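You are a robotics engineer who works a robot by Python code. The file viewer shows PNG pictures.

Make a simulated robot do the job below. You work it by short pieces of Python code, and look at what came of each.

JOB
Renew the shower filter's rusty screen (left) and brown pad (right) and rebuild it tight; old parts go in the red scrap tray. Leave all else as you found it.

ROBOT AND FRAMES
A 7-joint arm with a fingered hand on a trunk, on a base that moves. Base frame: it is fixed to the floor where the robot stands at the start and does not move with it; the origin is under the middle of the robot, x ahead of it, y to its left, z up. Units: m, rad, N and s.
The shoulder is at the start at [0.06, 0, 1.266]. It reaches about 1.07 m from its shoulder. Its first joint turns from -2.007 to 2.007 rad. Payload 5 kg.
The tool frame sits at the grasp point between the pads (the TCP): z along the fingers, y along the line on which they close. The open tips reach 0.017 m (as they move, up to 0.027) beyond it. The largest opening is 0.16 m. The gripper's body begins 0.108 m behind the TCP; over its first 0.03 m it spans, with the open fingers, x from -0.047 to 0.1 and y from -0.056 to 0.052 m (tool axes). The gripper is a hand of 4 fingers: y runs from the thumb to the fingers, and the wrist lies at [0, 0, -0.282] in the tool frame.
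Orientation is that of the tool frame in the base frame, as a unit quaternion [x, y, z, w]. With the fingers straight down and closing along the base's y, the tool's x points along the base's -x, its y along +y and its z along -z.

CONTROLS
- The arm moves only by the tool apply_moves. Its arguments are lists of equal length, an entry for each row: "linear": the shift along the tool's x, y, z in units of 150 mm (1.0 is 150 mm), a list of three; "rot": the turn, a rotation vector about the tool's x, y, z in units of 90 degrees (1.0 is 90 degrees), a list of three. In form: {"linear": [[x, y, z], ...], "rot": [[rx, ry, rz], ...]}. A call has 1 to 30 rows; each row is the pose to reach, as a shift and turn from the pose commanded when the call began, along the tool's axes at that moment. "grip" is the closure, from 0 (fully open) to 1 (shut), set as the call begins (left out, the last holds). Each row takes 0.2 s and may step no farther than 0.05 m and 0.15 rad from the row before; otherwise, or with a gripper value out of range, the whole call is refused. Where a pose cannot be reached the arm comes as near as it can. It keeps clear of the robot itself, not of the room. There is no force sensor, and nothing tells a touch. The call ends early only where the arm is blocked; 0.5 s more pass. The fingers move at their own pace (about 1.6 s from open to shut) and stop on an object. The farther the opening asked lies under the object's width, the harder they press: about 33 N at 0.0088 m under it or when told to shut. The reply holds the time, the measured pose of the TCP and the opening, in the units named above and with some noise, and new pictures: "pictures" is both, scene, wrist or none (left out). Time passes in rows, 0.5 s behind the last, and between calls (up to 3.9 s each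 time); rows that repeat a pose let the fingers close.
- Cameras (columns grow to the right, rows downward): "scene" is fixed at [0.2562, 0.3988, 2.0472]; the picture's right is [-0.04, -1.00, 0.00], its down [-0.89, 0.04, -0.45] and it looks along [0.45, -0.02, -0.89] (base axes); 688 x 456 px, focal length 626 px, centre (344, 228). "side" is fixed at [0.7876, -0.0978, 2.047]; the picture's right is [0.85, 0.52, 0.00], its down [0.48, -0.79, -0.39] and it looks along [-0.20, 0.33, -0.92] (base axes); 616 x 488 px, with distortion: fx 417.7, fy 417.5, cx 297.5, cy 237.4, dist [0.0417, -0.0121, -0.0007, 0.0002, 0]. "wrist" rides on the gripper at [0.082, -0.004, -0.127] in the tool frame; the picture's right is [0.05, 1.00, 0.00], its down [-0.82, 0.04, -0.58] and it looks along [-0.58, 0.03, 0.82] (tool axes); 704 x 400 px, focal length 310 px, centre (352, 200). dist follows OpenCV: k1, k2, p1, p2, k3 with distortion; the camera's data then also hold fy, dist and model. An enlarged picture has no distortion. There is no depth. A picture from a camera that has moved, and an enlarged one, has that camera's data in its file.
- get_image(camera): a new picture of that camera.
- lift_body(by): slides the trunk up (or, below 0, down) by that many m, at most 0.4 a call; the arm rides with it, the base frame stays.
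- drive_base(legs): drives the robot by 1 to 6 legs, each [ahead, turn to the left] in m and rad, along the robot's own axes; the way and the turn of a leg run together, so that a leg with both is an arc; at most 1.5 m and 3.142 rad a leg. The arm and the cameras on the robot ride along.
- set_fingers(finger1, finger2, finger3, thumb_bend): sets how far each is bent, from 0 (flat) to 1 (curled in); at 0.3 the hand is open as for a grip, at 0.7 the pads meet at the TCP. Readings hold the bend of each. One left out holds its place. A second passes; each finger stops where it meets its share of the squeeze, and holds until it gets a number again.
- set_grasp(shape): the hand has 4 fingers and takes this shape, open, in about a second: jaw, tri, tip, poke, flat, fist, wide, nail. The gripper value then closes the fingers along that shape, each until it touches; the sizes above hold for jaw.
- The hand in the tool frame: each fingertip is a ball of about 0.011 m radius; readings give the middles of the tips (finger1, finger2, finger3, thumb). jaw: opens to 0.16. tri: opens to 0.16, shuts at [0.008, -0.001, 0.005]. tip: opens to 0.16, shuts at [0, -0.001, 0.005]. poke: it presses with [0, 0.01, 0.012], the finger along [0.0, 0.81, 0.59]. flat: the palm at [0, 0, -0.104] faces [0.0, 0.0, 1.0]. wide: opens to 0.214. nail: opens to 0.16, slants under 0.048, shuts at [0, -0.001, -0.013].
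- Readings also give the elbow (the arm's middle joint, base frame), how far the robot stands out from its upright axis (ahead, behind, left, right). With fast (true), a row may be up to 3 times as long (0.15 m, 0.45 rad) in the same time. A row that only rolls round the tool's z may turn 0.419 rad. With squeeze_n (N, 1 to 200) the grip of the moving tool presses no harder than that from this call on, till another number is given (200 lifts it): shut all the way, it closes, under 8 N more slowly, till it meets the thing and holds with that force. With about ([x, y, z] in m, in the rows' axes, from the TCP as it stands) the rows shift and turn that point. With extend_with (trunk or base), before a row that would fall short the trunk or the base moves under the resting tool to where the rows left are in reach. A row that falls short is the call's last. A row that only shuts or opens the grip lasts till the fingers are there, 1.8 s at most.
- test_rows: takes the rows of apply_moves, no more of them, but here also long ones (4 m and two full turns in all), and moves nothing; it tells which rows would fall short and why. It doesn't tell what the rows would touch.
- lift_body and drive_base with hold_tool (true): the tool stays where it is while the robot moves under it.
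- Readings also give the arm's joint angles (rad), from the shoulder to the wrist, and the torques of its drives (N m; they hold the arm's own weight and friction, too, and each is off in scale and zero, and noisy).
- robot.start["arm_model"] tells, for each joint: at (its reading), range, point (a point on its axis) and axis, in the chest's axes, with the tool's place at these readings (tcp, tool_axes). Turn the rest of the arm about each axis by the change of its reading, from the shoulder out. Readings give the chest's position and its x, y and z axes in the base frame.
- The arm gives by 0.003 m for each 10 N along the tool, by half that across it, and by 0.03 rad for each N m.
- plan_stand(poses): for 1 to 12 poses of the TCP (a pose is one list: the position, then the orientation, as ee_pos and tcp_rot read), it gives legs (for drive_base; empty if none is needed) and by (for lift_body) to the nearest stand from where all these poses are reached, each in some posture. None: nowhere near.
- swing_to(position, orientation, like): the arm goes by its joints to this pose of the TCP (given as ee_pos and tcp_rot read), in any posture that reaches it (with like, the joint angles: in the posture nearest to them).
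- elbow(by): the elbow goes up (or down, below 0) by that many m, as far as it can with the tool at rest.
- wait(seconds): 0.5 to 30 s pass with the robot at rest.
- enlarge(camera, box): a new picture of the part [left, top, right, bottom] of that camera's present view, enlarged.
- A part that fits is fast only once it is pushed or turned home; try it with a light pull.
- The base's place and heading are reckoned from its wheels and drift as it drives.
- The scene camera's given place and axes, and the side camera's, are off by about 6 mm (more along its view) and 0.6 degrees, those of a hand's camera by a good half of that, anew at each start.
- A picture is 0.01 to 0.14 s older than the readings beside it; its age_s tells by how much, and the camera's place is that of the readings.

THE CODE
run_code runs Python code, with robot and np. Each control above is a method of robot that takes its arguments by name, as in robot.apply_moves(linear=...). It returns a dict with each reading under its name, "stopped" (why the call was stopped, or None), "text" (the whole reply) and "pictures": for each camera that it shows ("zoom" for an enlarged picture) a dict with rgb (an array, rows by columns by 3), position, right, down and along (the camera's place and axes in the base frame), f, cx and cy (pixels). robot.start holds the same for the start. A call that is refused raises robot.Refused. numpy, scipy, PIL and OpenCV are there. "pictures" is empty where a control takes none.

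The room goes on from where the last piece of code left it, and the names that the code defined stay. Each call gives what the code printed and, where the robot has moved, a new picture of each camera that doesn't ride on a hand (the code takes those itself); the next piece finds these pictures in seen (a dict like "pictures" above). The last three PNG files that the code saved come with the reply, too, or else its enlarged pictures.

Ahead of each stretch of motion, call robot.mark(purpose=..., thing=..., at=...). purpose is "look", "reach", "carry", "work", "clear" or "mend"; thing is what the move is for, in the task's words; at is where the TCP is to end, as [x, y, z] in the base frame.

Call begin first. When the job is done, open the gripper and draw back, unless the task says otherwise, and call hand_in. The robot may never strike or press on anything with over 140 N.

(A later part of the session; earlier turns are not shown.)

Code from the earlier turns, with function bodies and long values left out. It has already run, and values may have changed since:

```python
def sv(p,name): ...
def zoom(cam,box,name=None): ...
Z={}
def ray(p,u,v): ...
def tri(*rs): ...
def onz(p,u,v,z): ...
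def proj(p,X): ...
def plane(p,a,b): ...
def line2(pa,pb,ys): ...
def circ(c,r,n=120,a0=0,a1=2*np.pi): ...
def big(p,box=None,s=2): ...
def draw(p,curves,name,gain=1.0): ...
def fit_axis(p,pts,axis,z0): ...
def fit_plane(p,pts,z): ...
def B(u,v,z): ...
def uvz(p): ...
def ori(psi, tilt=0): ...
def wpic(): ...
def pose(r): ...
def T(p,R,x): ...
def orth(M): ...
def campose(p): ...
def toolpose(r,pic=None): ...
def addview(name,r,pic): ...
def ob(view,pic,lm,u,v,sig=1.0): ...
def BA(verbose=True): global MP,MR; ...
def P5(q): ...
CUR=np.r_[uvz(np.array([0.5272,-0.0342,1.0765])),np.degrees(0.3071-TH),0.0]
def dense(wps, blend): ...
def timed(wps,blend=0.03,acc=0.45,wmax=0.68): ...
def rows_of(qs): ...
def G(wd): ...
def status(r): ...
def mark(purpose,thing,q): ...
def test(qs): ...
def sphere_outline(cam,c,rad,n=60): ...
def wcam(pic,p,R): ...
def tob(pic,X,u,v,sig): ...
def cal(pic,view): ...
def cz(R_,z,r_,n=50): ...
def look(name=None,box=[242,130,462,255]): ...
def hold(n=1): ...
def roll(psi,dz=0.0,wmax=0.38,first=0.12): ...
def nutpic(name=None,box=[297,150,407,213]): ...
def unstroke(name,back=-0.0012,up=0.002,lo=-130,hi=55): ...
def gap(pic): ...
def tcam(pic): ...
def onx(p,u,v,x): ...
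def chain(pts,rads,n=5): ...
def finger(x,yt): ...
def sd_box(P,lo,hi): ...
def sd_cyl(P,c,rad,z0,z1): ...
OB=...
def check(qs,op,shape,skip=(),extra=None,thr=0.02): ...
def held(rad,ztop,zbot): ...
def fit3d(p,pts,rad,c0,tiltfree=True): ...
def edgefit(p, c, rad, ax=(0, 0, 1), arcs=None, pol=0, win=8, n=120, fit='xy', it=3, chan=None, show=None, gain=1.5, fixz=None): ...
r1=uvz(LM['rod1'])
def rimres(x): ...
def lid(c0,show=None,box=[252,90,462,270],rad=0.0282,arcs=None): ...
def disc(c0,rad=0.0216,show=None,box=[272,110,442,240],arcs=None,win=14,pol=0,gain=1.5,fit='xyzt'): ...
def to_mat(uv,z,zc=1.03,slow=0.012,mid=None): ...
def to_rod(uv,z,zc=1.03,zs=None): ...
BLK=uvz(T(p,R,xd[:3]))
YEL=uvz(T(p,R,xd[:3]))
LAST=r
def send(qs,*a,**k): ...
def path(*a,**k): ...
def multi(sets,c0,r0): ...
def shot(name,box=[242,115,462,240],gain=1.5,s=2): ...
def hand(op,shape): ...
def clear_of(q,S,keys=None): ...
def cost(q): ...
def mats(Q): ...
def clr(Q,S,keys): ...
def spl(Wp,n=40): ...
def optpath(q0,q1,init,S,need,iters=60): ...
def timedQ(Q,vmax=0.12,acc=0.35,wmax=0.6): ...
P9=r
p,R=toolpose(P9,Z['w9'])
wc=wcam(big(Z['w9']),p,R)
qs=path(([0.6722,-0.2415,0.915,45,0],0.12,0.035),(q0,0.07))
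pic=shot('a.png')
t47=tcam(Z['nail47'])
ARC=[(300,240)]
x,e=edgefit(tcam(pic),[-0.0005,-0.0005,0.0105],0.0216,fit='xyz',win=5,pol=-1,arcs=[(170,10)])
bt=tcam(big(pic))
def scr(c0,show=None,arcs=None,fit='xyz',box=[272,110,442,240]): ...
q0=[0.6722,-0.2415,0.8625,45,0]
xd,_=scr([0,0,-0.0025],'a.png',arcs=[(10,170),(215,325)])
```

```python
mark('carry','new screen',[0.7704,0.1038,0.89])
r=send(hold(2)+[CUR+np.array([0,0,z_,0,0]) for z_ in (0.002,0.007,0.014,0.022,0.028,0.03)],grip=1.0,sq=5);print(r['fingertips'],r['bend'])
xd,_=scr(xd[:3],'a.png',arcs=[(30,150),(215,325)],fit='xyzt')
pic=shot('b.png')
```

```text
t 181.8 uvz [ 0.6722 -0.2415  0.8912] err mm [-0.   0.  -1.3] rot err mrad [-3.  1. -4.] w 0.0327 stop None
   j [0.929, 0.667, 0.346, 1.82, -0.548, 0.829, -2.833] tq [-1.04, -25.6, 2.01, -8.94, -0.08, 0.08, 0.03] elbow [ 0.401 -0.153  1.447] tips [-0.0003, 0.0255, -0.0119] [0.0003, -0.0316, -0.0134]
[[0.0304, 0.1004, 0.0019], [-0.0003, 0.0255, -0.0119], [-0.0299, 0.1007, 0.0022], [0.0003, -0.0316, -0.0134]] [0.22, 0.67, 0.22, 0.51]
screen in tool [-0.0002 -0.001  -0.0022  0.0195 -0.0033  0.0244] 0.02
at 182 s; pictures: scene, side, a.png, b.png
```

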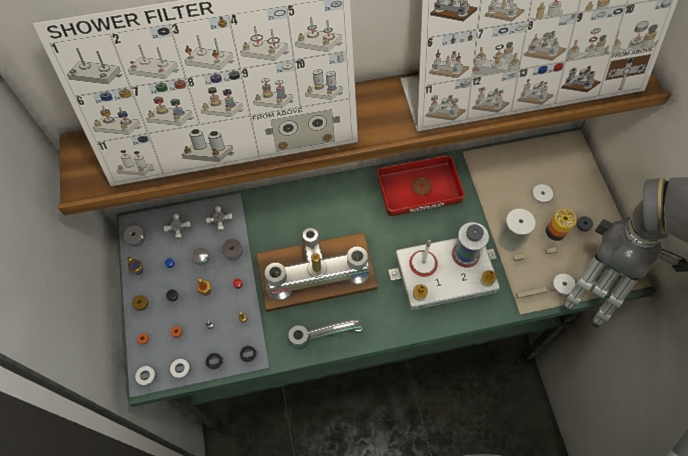

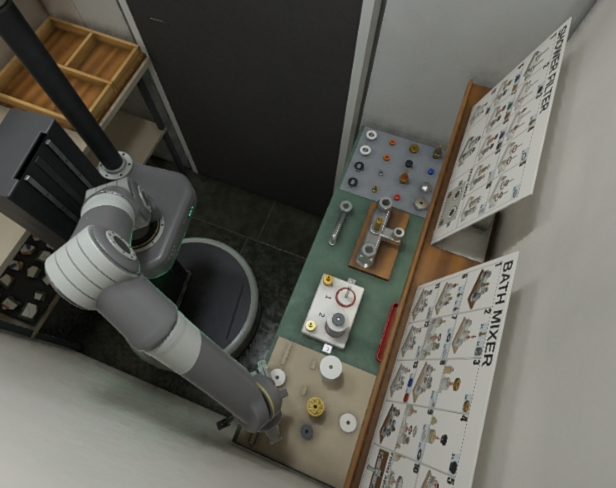

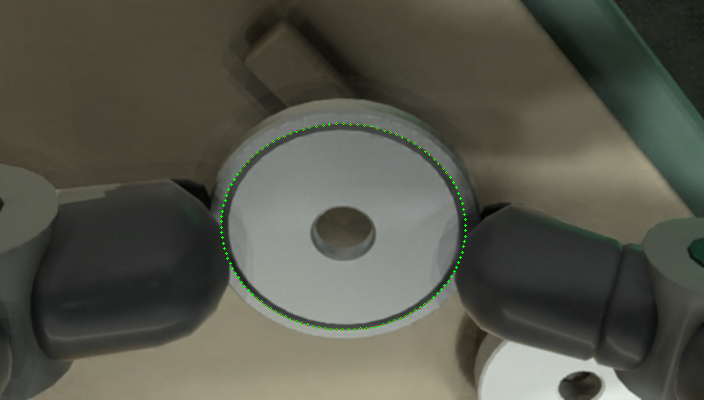

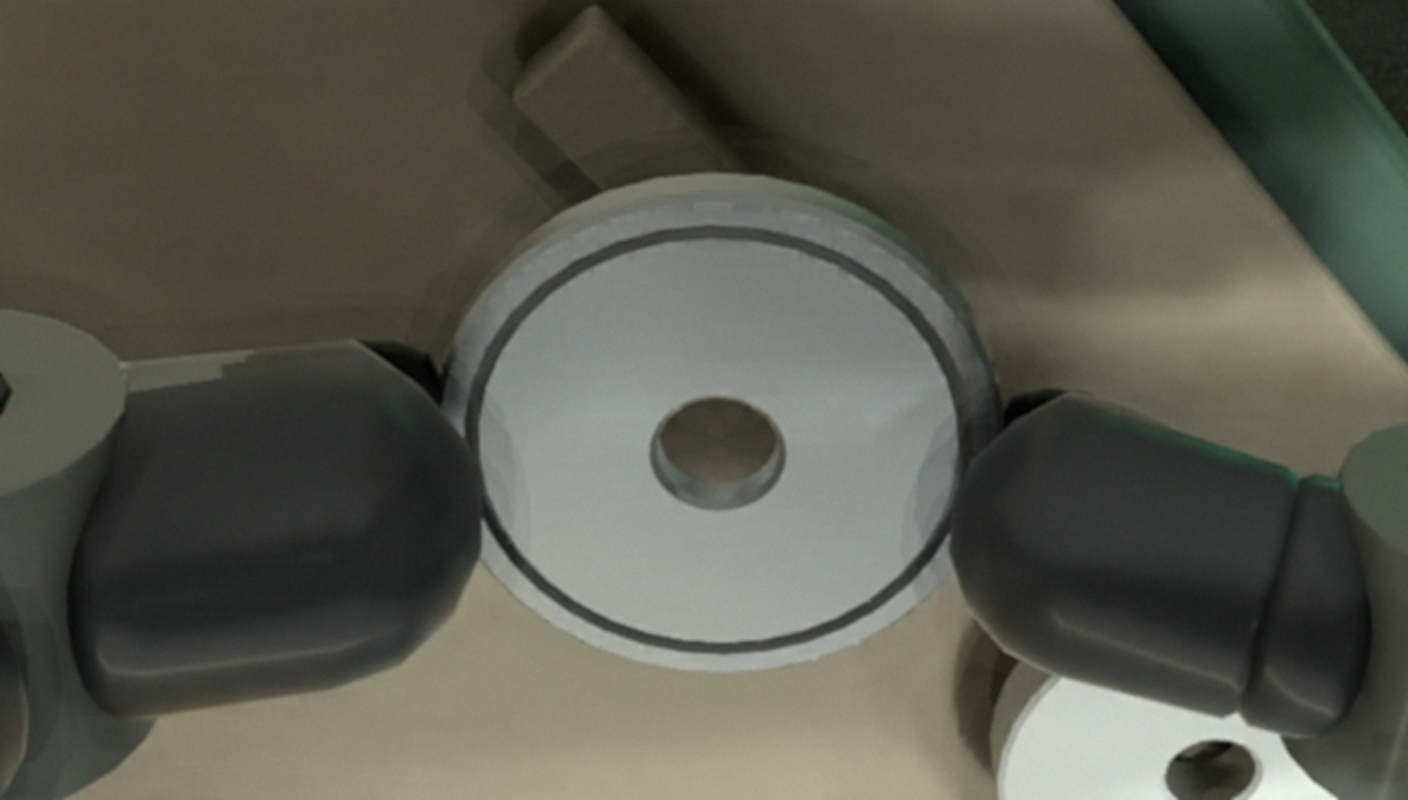

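```python
OB.pop('newscr')
def over(rod,c,z,psi,tilt=0):
    # TCP pose that puts tool point c on the rod's axis at height z
    o=uvz(ori(psi,tilt).apply(c));return [rod[0]-o[0],rod[1]-o[1],z-o[2],psi,tilt]
hov=over(r1,xd[:3]+[0,0,0.0045],0.9876+0.0035,-75);hov[0]+=0.0004;print(hov)
S=np.vstack([hand(0.043,'nailsq'),held(0.0218,-0.003,0.002)])
qs=path(([0.675,-0.235,0.96,40,0],0.12,0.03),([0.69,-0.10,1.03,0,0],0.18,0.05),([hov[0],hov[1],1.03,-75,0],0.18,0.02),(hov,0.06),acc=0.4)
check(qs,0.043,'nailsq',extra=held(0.0218,-0.003,0.002));print(len(qs))
r=send(qs)
def align(rod,c,name,rad_hole=0.005,box=[297,140,417,225],gain=1.4):
    pic=zoom('wrist',box);p,R=toolpose(LAST,pic);rt=R.inv().apply(B(*rod)-p);tc=tcam(big(pic))
    ax=R.inv().apply([0,0,-1.]);e1=np.cross([0,1,0],ax);e1/=np.linalg.norm(e1);e2=np.cross(ax,e1);t=np.linspace(0,2*np.pi,40)
    cc=lambda c_,r_: c_+r_*(np.outer(np.cos(t),e1)+np.outer(np.sin(t),e2))
    draw(tc,[cc(rt,0.0032),cc(np.array(c[:3]),rad_hole)],name,gain)
    d=uvz(T(p,R,np.array(c[:3])))-rod;print('rod top in tool',rt,'part top minus rod top, uvz mm',np.round(d*1000,1));return d,tc
xd,_=scr(xd[:3],'a.png',arcs=[(30,150),(215,325)],fit='xyzt')
d,tc=align(r1,xd,'b.png')
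```

```text
[np.float64(0.7717551117959699), np.float64(0.1042202995537317), np.float64(0.9933928457481439), -75, 0]
clear mm {'rod1': (16.7, [-0.0, -0.022, 0.002])}
21
t 186.5 uvz [0.7714 0.1049 0.9926] err mm [-0.3  0.7 -0.8] rot err mrad [ 7. -4.  5.] w 0.0327 stop None
   j [0.098, 0.545, 0.124, 1.669, -0.367, 1.087, -0.372] tq [-0.66, -25.83, 0.79, -11.66, 0.13, -0.19, -0.11] elbow [0.438 0.041 1.479] tips [-0.0003, 0.0255, -0.0119] [0.0003, -0.0316, -0.0134]
screen in tool [-0.0001 -0.001  -0.0025  0.0195 -0.0021  0.02  ] 0.01
rod top in tool [-0.0012 -0.0013  0.0045] part top minus rod top, uvz mm [-0.1  1.1  7. ]
at 186 s; pictures: scene, side, a.png, b.png
```

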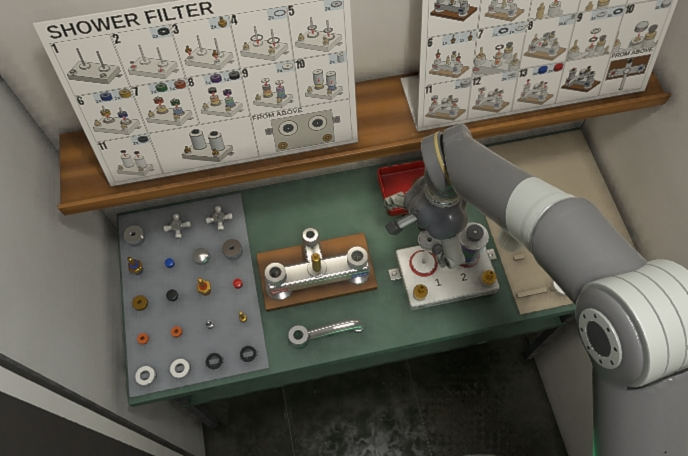

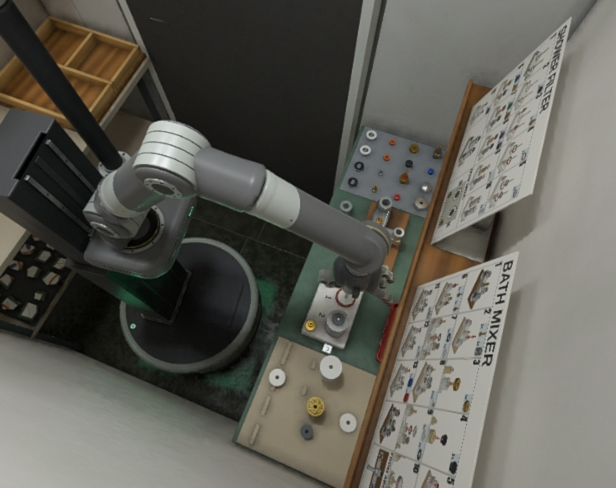

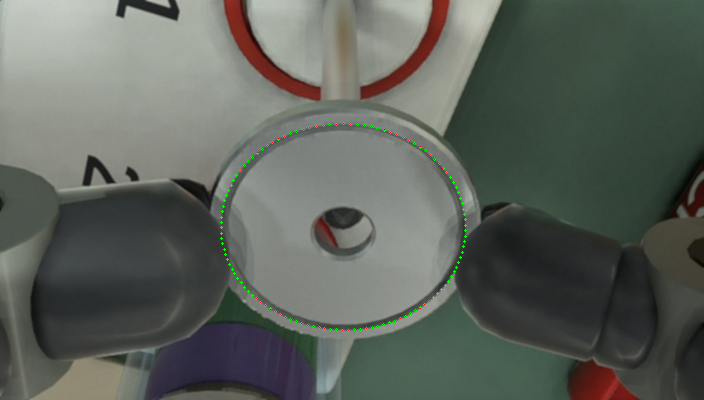

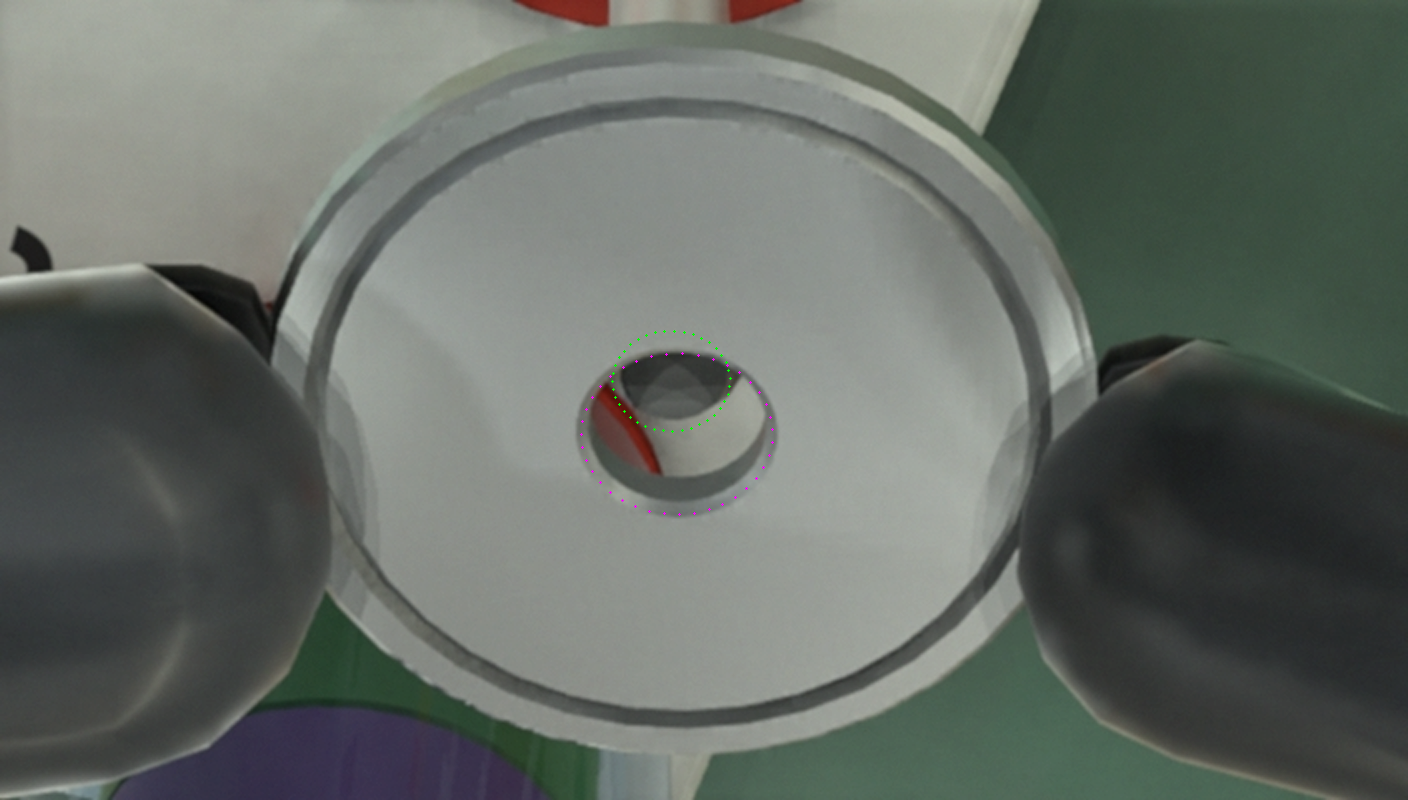

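```python
q0=[CUR[0],CUR[1]-0.0003,0.8902,-75,0]
r=send(path(([q0[0],q0[1],0.98,-75,0],0.02,0.001),([q0[0],q0[1],0.90,-75,0],0.06,0.001),(q0,0.025)));print(r['fingertips'])
xd,_=scr(xd[:3],'a.png',arcs=[(30,150),(215,250),(290,325)],fit='xyzt')
pic=shot('b.png')
```

```text
t 189.5 uvz [0.7709 0.1032 0.8898] err mm [-0.8 -0.7 -0.4] rot err mrad [-3. -0.  6.] w 0.032 stop None
   j [0.082, 0.702, 0.106, 1.705, -0.333, 0.86, -0.278] tq [-0.19, -27.73, 0.29, -9.85, 0.12, -0.17, -0.03] elbow [0.482 0.048 1.435] tips [0.0002, 0.0275, -0.0115] [-0.0001, -0.0301, -0.0133]
[[0.0305, 0.0998, 0.0024], [0.0002, 0.0275, -0.0115], [-0.0299, 0.1007, 0.0022], [-0.0001, -0.0301, -0.0133]]
screen in tool [ 0.0003 -0.0004 -0.0026  0.0195  0.0167 -0.0369] 0.11
at 189 s; pictures: scene, side, a.png, b.png
```

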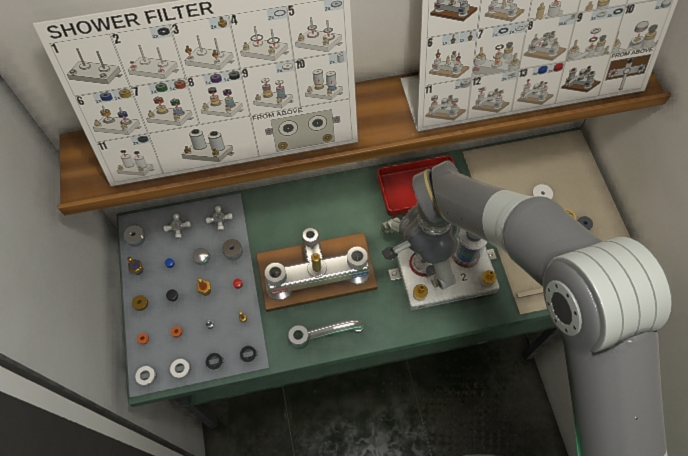

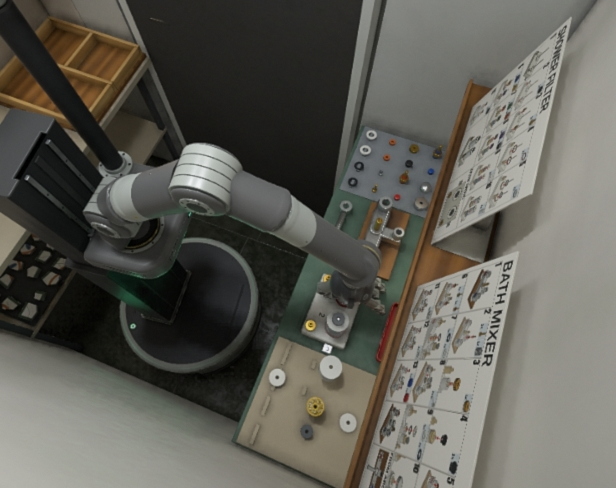

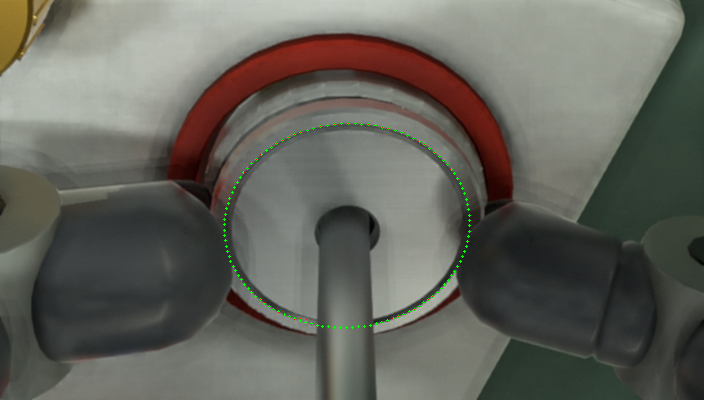

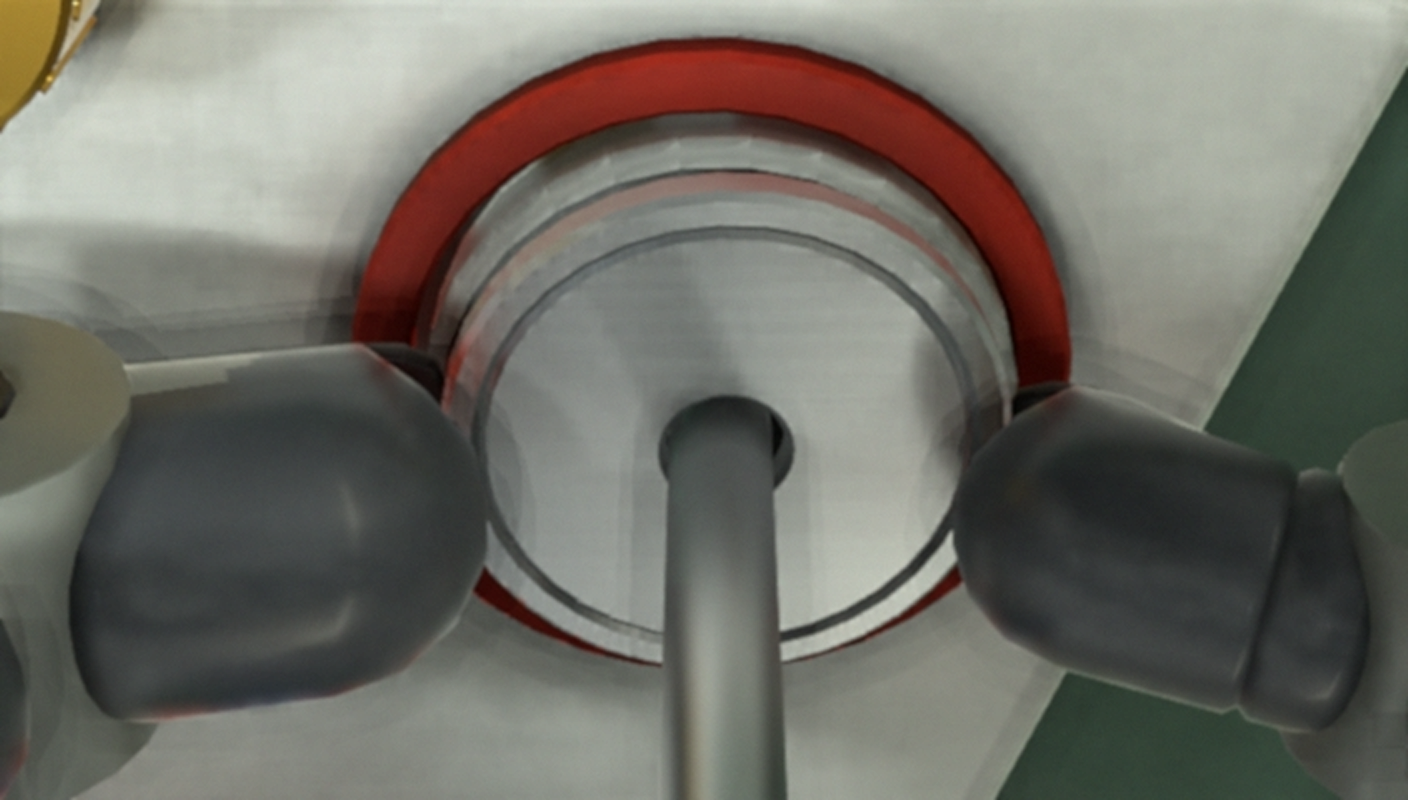

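```python
mark('clear','new screen',[0.7704,0.1038,1.02])
r=send(hold(2),grip=G(0.047));print(r['fingertips'])
xd,pic=scr(xd[:3],'a.png',arcs=[(10,170),(215,250),(290,325)],fit='xyzt');p,R=toolpose(LAST,pic);print(uvz(T(p,R,xd[:3])))
hov=[0.7897,-0.1966,0.975,-90,0]
qs=path(([CUR[0],CUR[1],1.025,-75,0],0.12,0.018),([0.78,-0.19,1.025,-90,0],0.2,0.035),(hov,0.12));check(qs,0.056,'nail')
mark('reach','yellow cartridge',[0.7897,-0.1966,0.9155])
r=send(qs)
r=robot.set_grasp(shape='jaw');LAST=r
Z['s_new']=zoom('scene',[395,228,455,288]);sv(big(Z['s_new'],(170,70,500,400),2),'b.png')
q0=[0.7897,-0.1966,0.9158,-90,0]
r=send(path((q0,0.055)),grip=G(0.058))
xd,_=disc([0,0.001,-0.004],show='c.png',rad=0.0218,gain=1.3)
```

```text
t 190.9 uvz [0.7709 0.1033 0.8896] err mm [-0.8 -0.6 -0.6] rot err mrad [-4. -2.  6.] w 0.0485 stop None
   j [0.082, 0.703, 0.106, 1.705, -0.332, 0.859, -0.278] tq [-0.74, -27.96, 0.41, -10.2, 0.05, 0.08, -0.08] elbow [0.482 0.048 1.435] tips [0.0, 0.0337, -0.0119] [0.0003, -0.0353, -0.0135]
[[0.0306, 0.1242, -0.014], [0.0, 0.0337, -0.0119], [-0.0308, 0.1213, -0.0111], [0.0003, -0.0353, -0.0135]]
screen in tool [ 0.0002 -0.0005 -0.0018  0.0195  0.0018 -0.0019] 0.04
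[0.7701 0.1044 0.8915]
clear mm {'base': (8.4, [0.0, 0.034, -0.012]), 'rod1': (16.5, [0.0, -0.037, -0.014]), 'col1': (6.0, [0.0, -0.037, -0.014]), 'in': (13.1, [0.0, -0.056, -0.017]), 'trayf': (13.7, [-0.03, 0.124, -0.014])}
t 194.6 uvz [ 0.7884 -0.1993  0.9734] err mm [-1.3 -2.7 -1.6] rot err mrad [ 6.  2. -3.] w 0.0485 stop None
   j [0.492, 0.696, -0.023, 1.454, -0.298, 1.169, -0.703] tq [-0.75, -30.05, -0.61, -11.53, 0.13, -0.07, 0.02] elbow [ 0.464 -0.07   1.436] tips [0.0, 0.0337, -0.0119] [0.0003, -0.0353, -0.0135]
t 197.2 uvz [ 0.7895 -0.1967  0.9142] err mm [-0.2 -0.1 -1.6] rot err mrad [ 3.  3. -3.] w 0.0709 stop None
   j [0.506, 0.775, 0.005, 1.48, -0.279, 1.04, -0.646] tq [-0.47, -30.72, -0.83, -9.94, 0.11, -0.05, -0.03] elbow [ 0.482 -0.077  1.414] tips [0.0, 0.0421, 0.0069] [0.0005, -0.0528, 0.0039]
disc in tool [ 0.      0.0017 -0.0046  0.0218 -0.0124  0.0003] 0.24
at 197 s; pictures: scene, side, a.png, b.png, c.png
```

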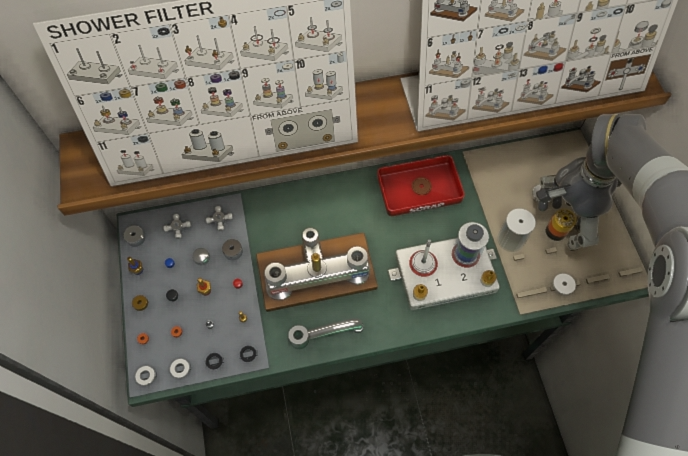

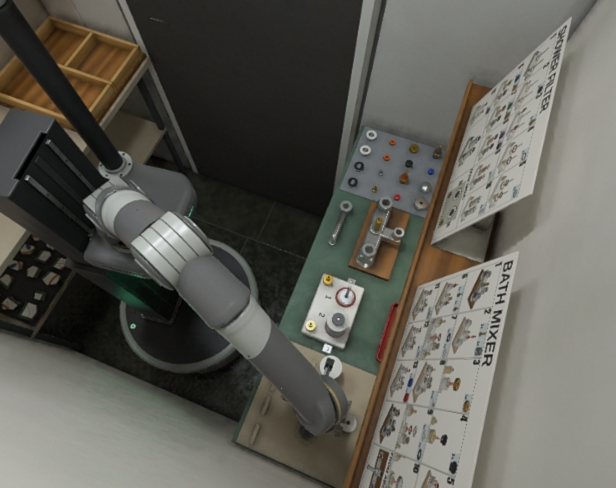

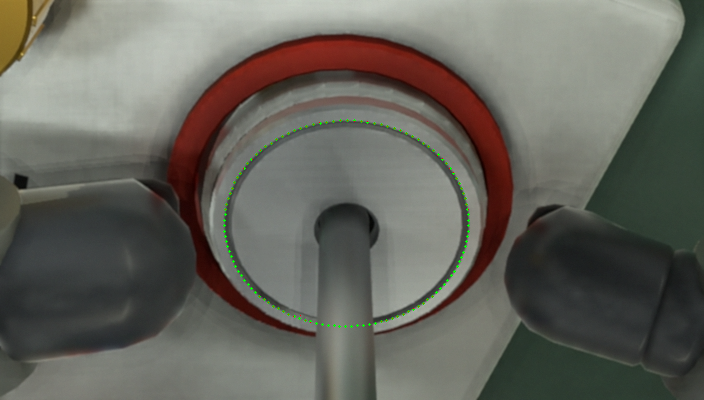

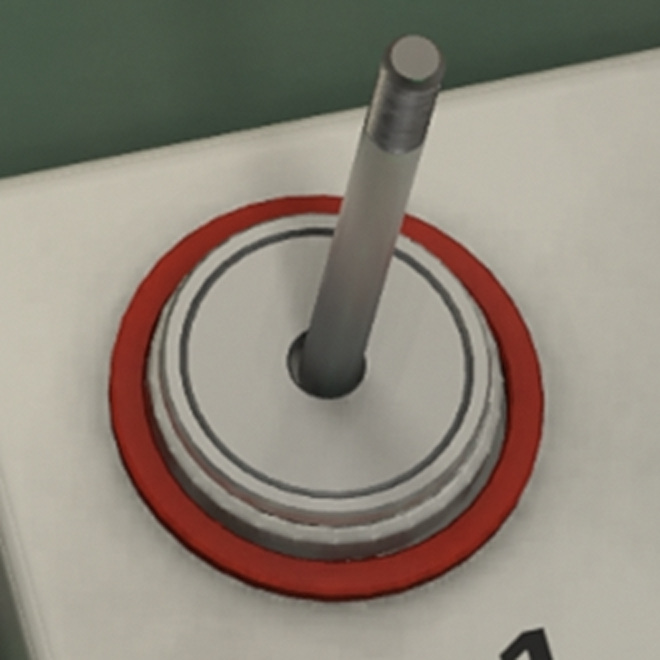

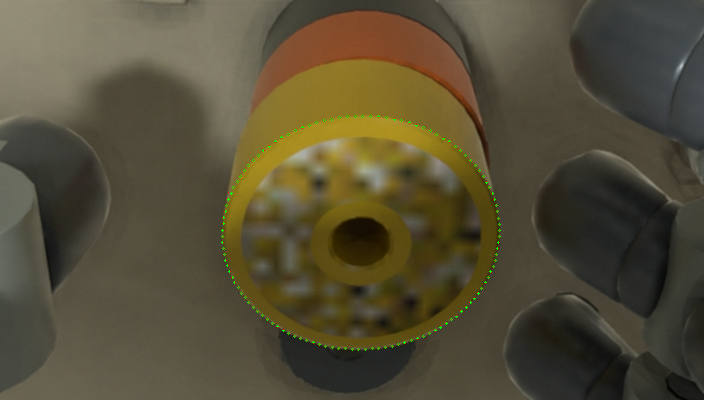

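```python
r=robot.wait(seconds=0.5);LAST=r;print(r['fingertips'])
mark('carry','yellow cartridge',[0.769,0.104,0.91])
r=send(hold(1),grip=G(0.035),sq=8);print(r['fingertips'])
AR=[(30,150),(210,330)]
xd,_=disc(xd[:3],rad=0.0218,arcs=AR)
def carry_to_rod(rod,xd,th,gapz=0.003,psi=-90):
    n=np.array([xd[4],xd[5],1.]);cb=xd[:3]+n*th
    hov=over(rod,cb,rod[2]+gapz+0.001,psi);hov[0]+=0.0005;zc=max(1.028,hov[2]+0.018)
    qs=path(([CUR[0],CUR[1],CUR[2]+0.015,psi,0],0.05,0.001),([CUR[0],CUR[1],min(CUR[2]+0.05,zc-0.02),psi,0],0.12,0.015),([CUR[0]-0.008*np.sign(CUR[0]-0.75),CUR[1]+0.005,zc,psi,0],0.18,0.04),([hov[0],hov[1],zc,psi,0],0.18,0.014),(hov,0.05),acc=0.4)
    check(qs,0.04,'jaw',extra=held(0.0218,xd[2],xd[2]+th));return qs
OB['stack']=('c',YEL,0.0225,0.85,0.897);OB['col1']=('c',r1,0.024,0.88,0.8915)
r=send(carry_to_rod(r1,xd,0.022))
xd,_=disc(xd[:3],rad=0.0218,arcs=AR,show='a.png')
d,tc=align(r1,xd,'b.png',box=[282,100,432,240])
```

```text
[[0.0296, 0.0387, 0.0061], [0.0006, 0.0387, 0.0058], [-0.0299, 0.0386, 0.0058], [-0.0006, -0.0442, 0.0038]]
t 199.2 uvz [ 0.7886 -0.1962  0.9151] err mm [-1.1  0.4 -0.7] rot err mrad [ 4.  1. -3.] w 0.0385 stop None
   j [0.506, 0.773, 0.005, 1.482, -0.279, 1.038, -0.646] tq [-0.41, -30.2, -0.36, -10.34, 0.06, -0.01, -0.03] elbow [ 0.482 -0.077  1.414] tips [0.0001, 0.0311, 0.0064] [0.0001, -0.0305, 0.0032]
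[[0.0301, 0.0264, 0.0051], [0.0001, 0.0311, 0.0064], [-0.0304, 0.026, 0.0055], [0.0001, -0.0305, 0.0032]]
disc in tool [-0.      0.0021 -0.0045  0.0218 -0.012  -0.0262] 0.24
clear mm {'rod1': (17.2, [-0.011, 0.019, 0.018]), 'stack': (1.3, [0.022, 0.0, 0.018])}
t 202.8 uvz [0.7699 0.1055 1.0065] err mm [ 0.5  1.5 -2.6] rot err mrad [ 3.  3. -3.] w 0.0381 stop None
   j [0.051, 0.52, 0.063, 1.66, -0.34, 1.129, -0.147] tq [0.05, -26.8, -0.04, -11.04, 0.1, -0.01, -0.1] elbow [0.427 0.049 1.482] tips [0.0006, 0.0328, 0.0062] [0.0001, -0.0305, 0.0032]
disc in tool [-0.0002  0.0021 -0.004   0.0218 -0.0152 -0.0268] 0.23
rod top in tool [-0.0014  0.0017  0.0192] part top minus rod top, uvz mm [ 0.5  1.1 23.2]
at 203 s; pictures: scene, side, a.png, b.png
```

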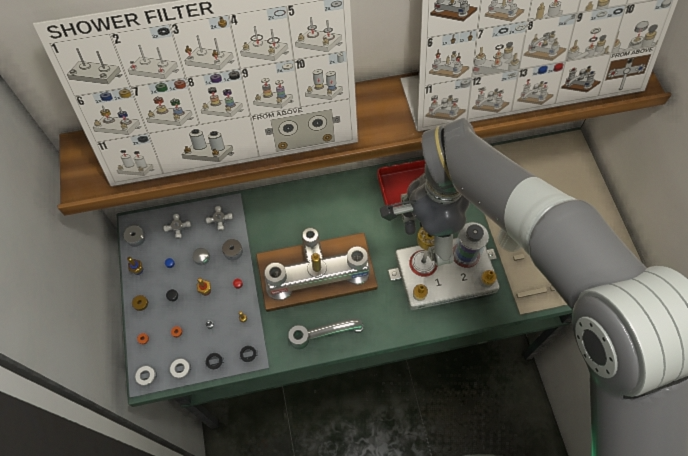

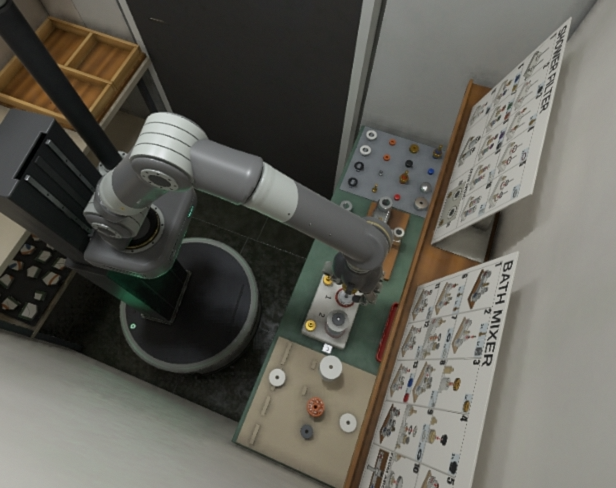

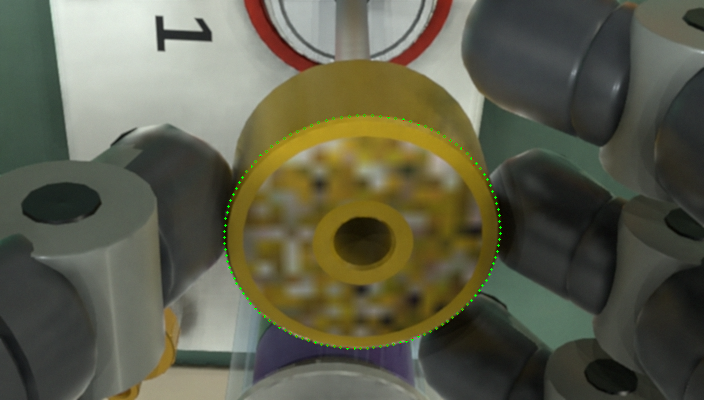

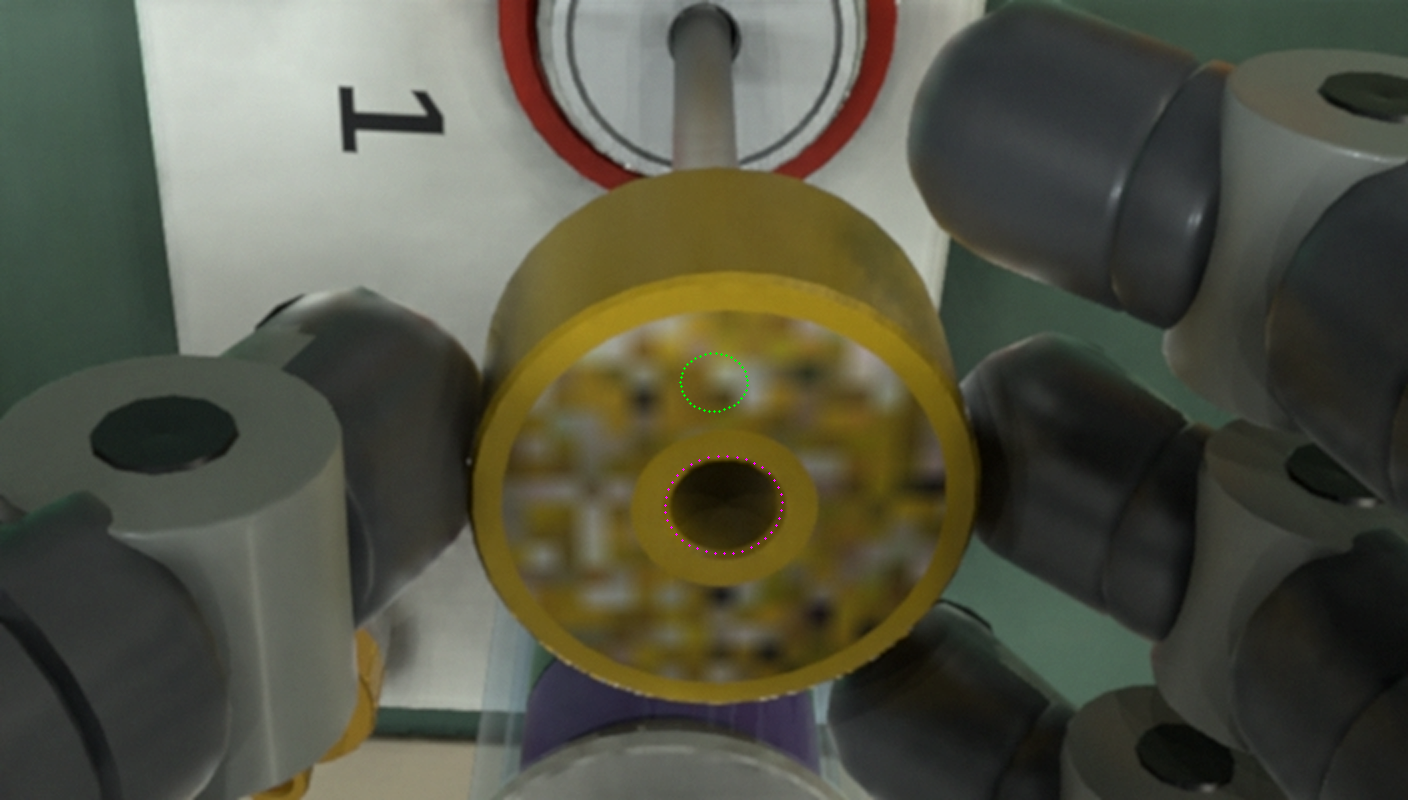

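```python
def thread(d,xd,th,ztop,gain=0.7,rod=None):
    n=ori(CUR[3],CUR[4]).apply([xd[4],xd[5],1.]);db=d[:2]+uvz(n)[:2]*th*0.7
    uv=CUR[:2]-gain*db;z=ztop+xd[2]+0.0011;z1=CUR[2]-0.012;print('bottom offset mm',np.round(db*1000,1))
    w=[([*uv,CUR[2]-0.0012,CUR[3],0],0.015,0.0005),([*uv,z1,CUR[3],0],0.022,0.001)]
    if z+0.008<z1-0.004: w.append(([*uv,z+0.008,CUR[3],0],0.065,0.001))
    return path(*w,([*uv,z,CUR[3],0],0.03))
r=send(thread(d,xd,0.022,0.9133));print(r['fingertips'])
xd,pic=disc(xd[:3],rad=0.0218,arcs=AR,show='a.png');p,R=toolpose(LAST,pic);print(uvz(T(p,R,xd[:3])))
```

```text
bottom offset mm [0.1 0.9]
t 205.3 uvz [0.7683 0.1033 0.909 ] err mm [-1.  -0.1 -1.4] rot err mrad [ 3.  3. -3.] w 0.0382 stop None
   j [0.049, 0.663, 0.058, 1.71, -0.281, 0.897, -0.072] tq [-0.42, -28.4, -0.01, -9.95, 0.12, -0.07, -0.03] elbow [0.473 0.052 1.448] tips [0.0006, 0.0328, 0.0062] [0.0001, -0.0305, 0.0032]
[[0.03, 0.0248, 0.0053], [0.0006, 0.0328, 0.0062], [-0.03, 0.0245, 0.0055], [0.0001, -0.0305, 0.0032]]
disc in tool [-0.0003  0.0019 -0.0043  0.0218 -0.0041  0.0058] 0.25
[0.7696 0.1031 0.9135]
at 205 s; pictures: scene, side, a.png
```

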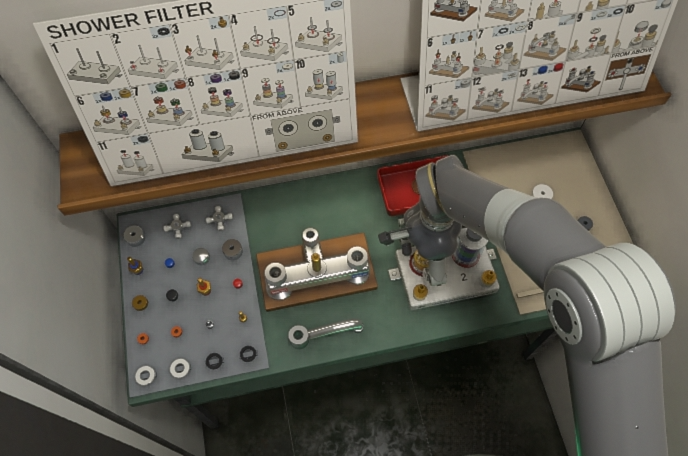

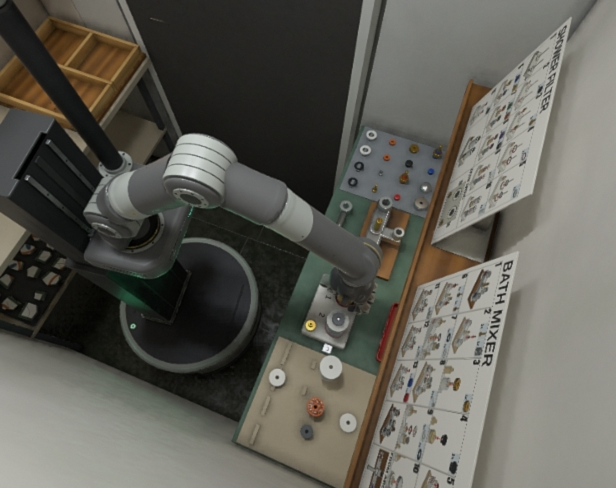

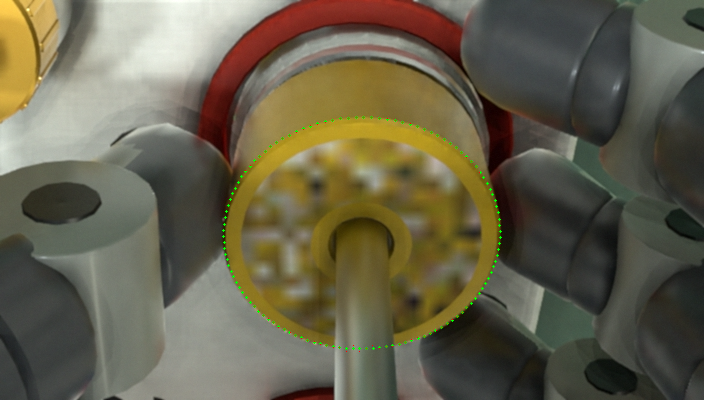

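```python
def let_go(thing,op=0.058,rad=0.0218,show=None):
    global xd
    mark('clear',thing,[CUR[0],CUR[1],1.02])
    r=send(hold(1),grip=G(op),quiet=True)
    xd,pic=disc(xd[:3],rad=rad,arcs=[(10,170),(190,250),(290,350)],show=show);p,R=toolpose(LAST,pic);c=uvz(T(p,R,xd[:3]));print(thing,'left at',c);return c
def fetch(uv,z,thing,zc=1.025):
    qs=path(([CUR[0],CUR[1],zc,-90,0],0.13,0.018),([uv[0]-0.008*np.sign(uv[0]-0.75),uv[1]+0.01,zc,-90,0],0.2,0.05),([uv[0],uv[1],z+0.04,-90,0],0.15,0.02),([uv[0],uv[1],z+0.012,-90,0],0.1,0.001),([uv[0],uv[1],z,-90,0],0.05))
    check(qs,0.058,'jaw');mark('reach',thing,[*uv,z]);return send(qs)
let_go('yellow cartridge');OB['col1']=('c',r1,0.0228,0.88,0.9135)
r=fetch([0.7900,-0.1965],0.8943,'orange cartridge')
xd,_=disc([0,0.001,-0.004],show='a.png',rad=0.0218)
assert abs(xd[0])<0.002 and abs(xd[1]-0.0015)<0.002 and abs(xd[2]+0.004)<0.002
mark('carry','orange cartridge',[0.769,0.104,0.932])
r=send(hold(1),grip=G(0.035),sq=8,quiet=True);print(r['fingertips'])
xd,_=disc(xd[:3],rad=0.0218,arcs=AR)
OB['stack']=('c',BLK,0.0225,0.85,0.8755)
r=send(carry_to_rod(r1,xd,0.022,gapz=0.004))
xd,_=disc(xd[:3],rad=0.0218,arcs=AR,show='b.png')
d,tc=align(r1,xd,'c.png',box=[282,100,432,240])
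```

```text
disc in tool [ 0.0002  0.0019 -0.0044  0.0218  0.0037  0.002 ] 0.25
yellow cartridge left at [0.7696 0.1036 0.9138]
clear mm {'base': (11.7, [0.0, 0.04, 0.007]), 'col1': (5.1, [0.0, 0.04, 0.007]), 'in': (8.7, [0.0, -0.043, -0.002]), 'in2': (10.8, [0.0, -0.048, -0.019]), 'stack': (5.8, [0.0, 0.04, 0.007])}
t 210.8 uvz [ 0.7906 -0.1957  0.8924] err mm [ 0.6  0.8 -1.9] rot err mrad [ 6.  2. -3.] w 0.0578 stop None
   j [0.503, 0.806, 0.003, 1.485, -0.264, 0.997, -0.632] tq [-1.47, -30.49, -0.2, -10.28, 0.19, -0.05, -0.04] elbow [ 0.489 -0.083  1.405] tips [-0.0001, 0.0403, 0.0069] [-0.0006, -0.0408, 0.0042]
disc in tool [-0.0009  0.0026 -0.0044  0.0218 -0.0141 -0.0009] 0.25
[[0.0303, 0.0258, 0.0057], [-0.0004, 0.0317, 0.0074], [-0.0298, 0.0258, 0.0047], [-0.0003, -0.0309, 0.0026]]
disc in tool [-0.0015  0.0018 -0.0046  0.0218 -0.0142 -0.0194] 0.25
clear mm {'rod1': (16.5, [-0.019, 0.011, 0.017]), 'stack': (1.4, [0.022, 0.0, 0.017])}
t 216.0 uvz [0.7688 0.1054 1.0092] err mm [-0.7 -0.1 -0.8] rot err mrad [ 3.  3. -3.] w 0.0361 stop None
   j [0.045, 0.517, 0.059, 1.66, -0.339, 1.131, -0.148] tq [-0.09, -26.56, 0.0, -11.15, 0.11, -0.05, -0.08] elbow [0.428 0.051 1.478] tips [0.0001, 0.0314, 0.0067] [-0.0006, -0.0317, 0.0041]
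disc in tool [-0.0015  0.0008 -0.0036  0.0218  0.0018 -0.014 ] 0.25
rod top in tool [-0.0025  0.0021  0.022 ] part top minus rod top, uvz mm [-1.2  1.  25.6]
at 216 s; pictures: scene, side, a.png, b.png, c.png
```

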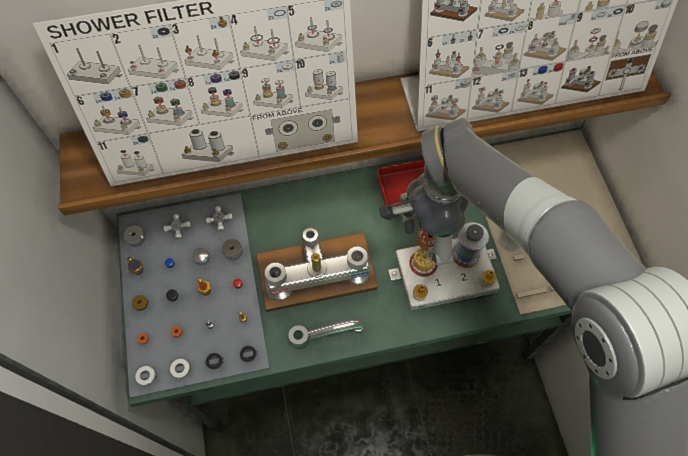

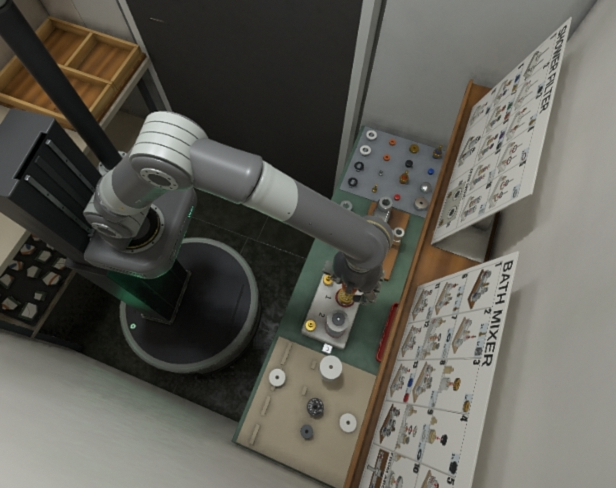

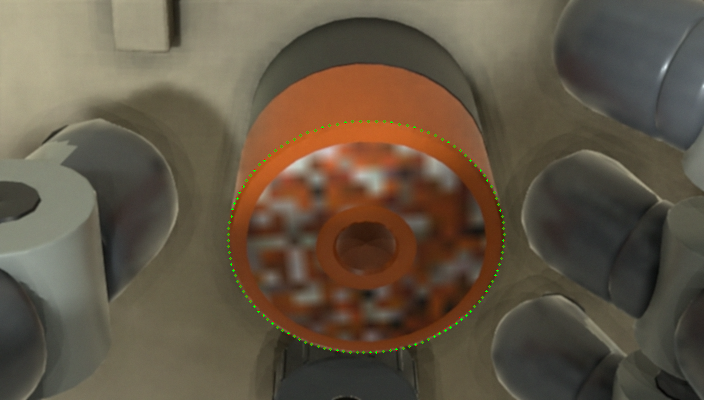

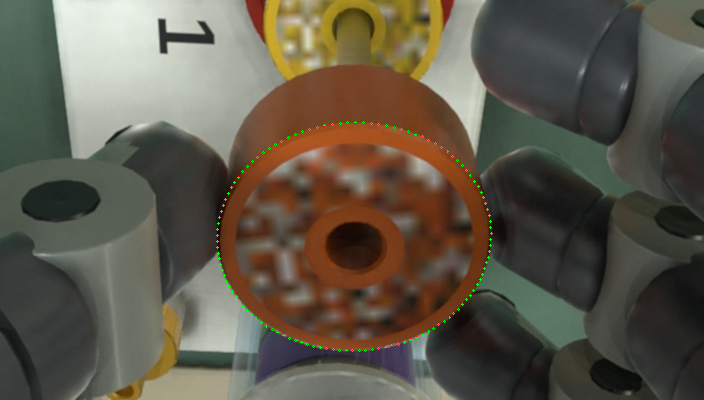

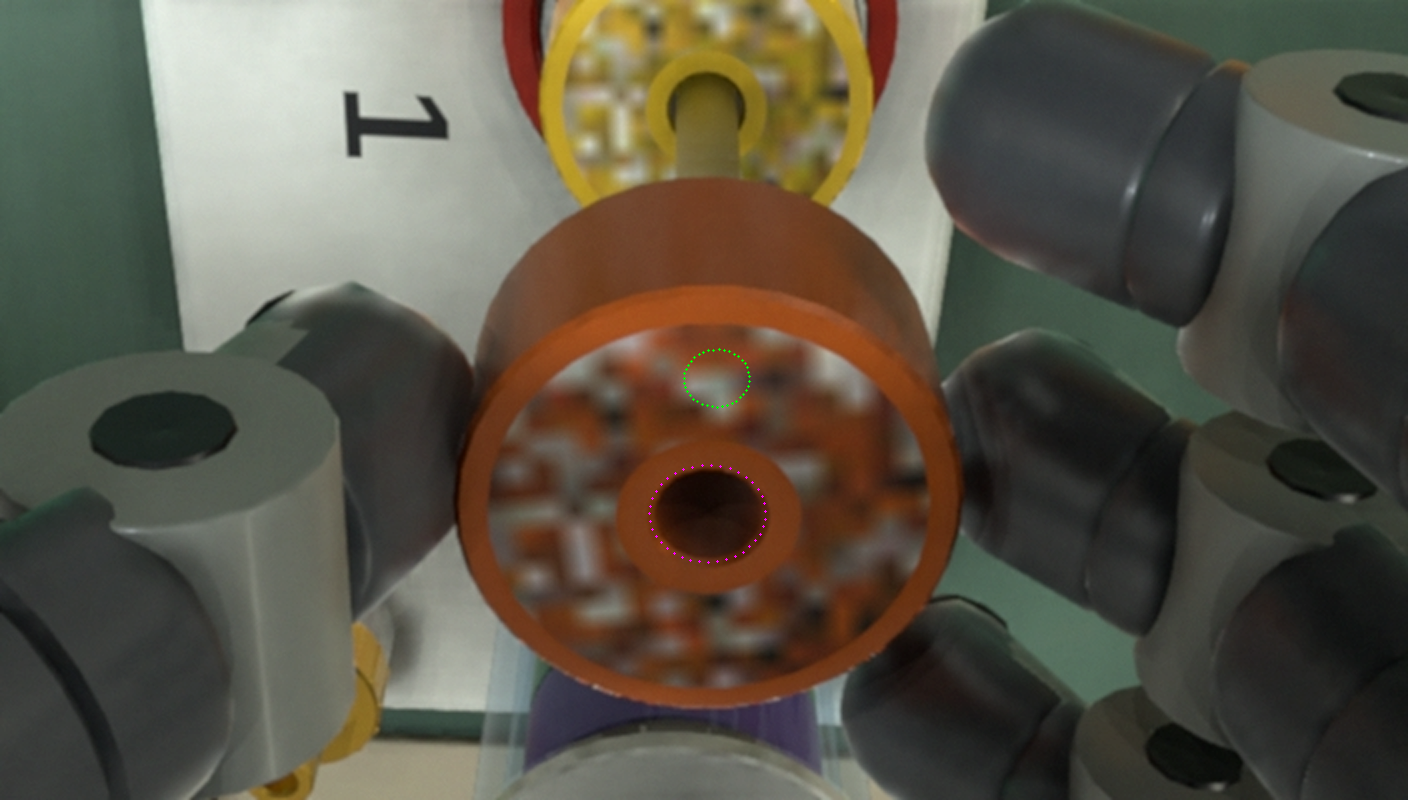

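```python
r=send(thread(d,xd,0.022,0.9355,gain=0.9))
xd,pic=disc(xd[:3],rad=0.0218,arcs=AR,show='a.png');p,R=toolpose(LAST,pic);c=uvz(T(p,R,xd[:3]));print(c)
assert abs(c[2]-0.9355)<0.002
let_go('orange cartridge');OB['col1']=('c',r1,0.0228,0.88,0.9357)
r=fetch([0.7905,-0.1968],0.8748,'black cartridge')
xd,_=disc([0,0.001,-0.002],show='b.png',rad=0.0218,gain=2.0)
```

```text
bottom offset mm [-1.4  1. ]
t 218.5 uvz [0.7695 0.1053 0.9306] err mm [-1.4  0.7 -2.4] rot err mrad [ 3.  3. -3.] w 0.0365 stop None
   j [0.045, 0.632, 0.056, 1.7, -0.291, 0.949, -0.087] tq [-0.37, -28.05, -0.33, -10.11, 0.06, -0.05, 0.02] elbow [0.462 0.056 1.454] tips [0.0001, 0.0314, 0.0067] [-0.0002, -0.0306, 0.0038]
disc in tool [-0.0015  0.0009 -0.0039  0.0218 -0.0142  0.0039] 0.24
[0.7703 0.1033 0.9348]
disc in tool [-0.0013  0.0009 -0.0039  0.0218 -0.0061 -0.0003] 0.25
orange cartridge left at [0.7703 0.1035 0.9349]
clear mm {'mat': (5.1, [0.0, 0.04, 0.007]), 'col1': (5.8, [0.0, -0.041, 0.004]), 'in2': (17.6, [0.0, -0.043, -0.002]), 'newpad': (17.3, [0.0, 0.048, -0.004]), 'rs2': (7.7, [0.0, -0.041, 0.004]), 'stack': (5.4, [0.0, 0.04, 0.007])}
t 223.8 uvz [ 0.7889 -0.1988  0.8734] err mm [-1.6 -2.  -1.4] rot err mrad [ 6.  2. -3.] w 0.0578 stop None
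   j [0.506, 0.838, 0.003, 1.485, -0.253, 0.96, -0.623] tq [-1.13, -31.8, -0.75, -10.46, 0.19, -0.02, 0.0] elbow [ 0.497 -0.084  1.396] tips [0.0007, 0.0392, 0.0059] [0.0001, -0.0411, 0.0044]
disc in tool [-0.0055  0.0029  0.0076  0.0218 -0.0818  0.0904] 0.83
at 224 s; pictures: scene, side, a.png, b.png
```

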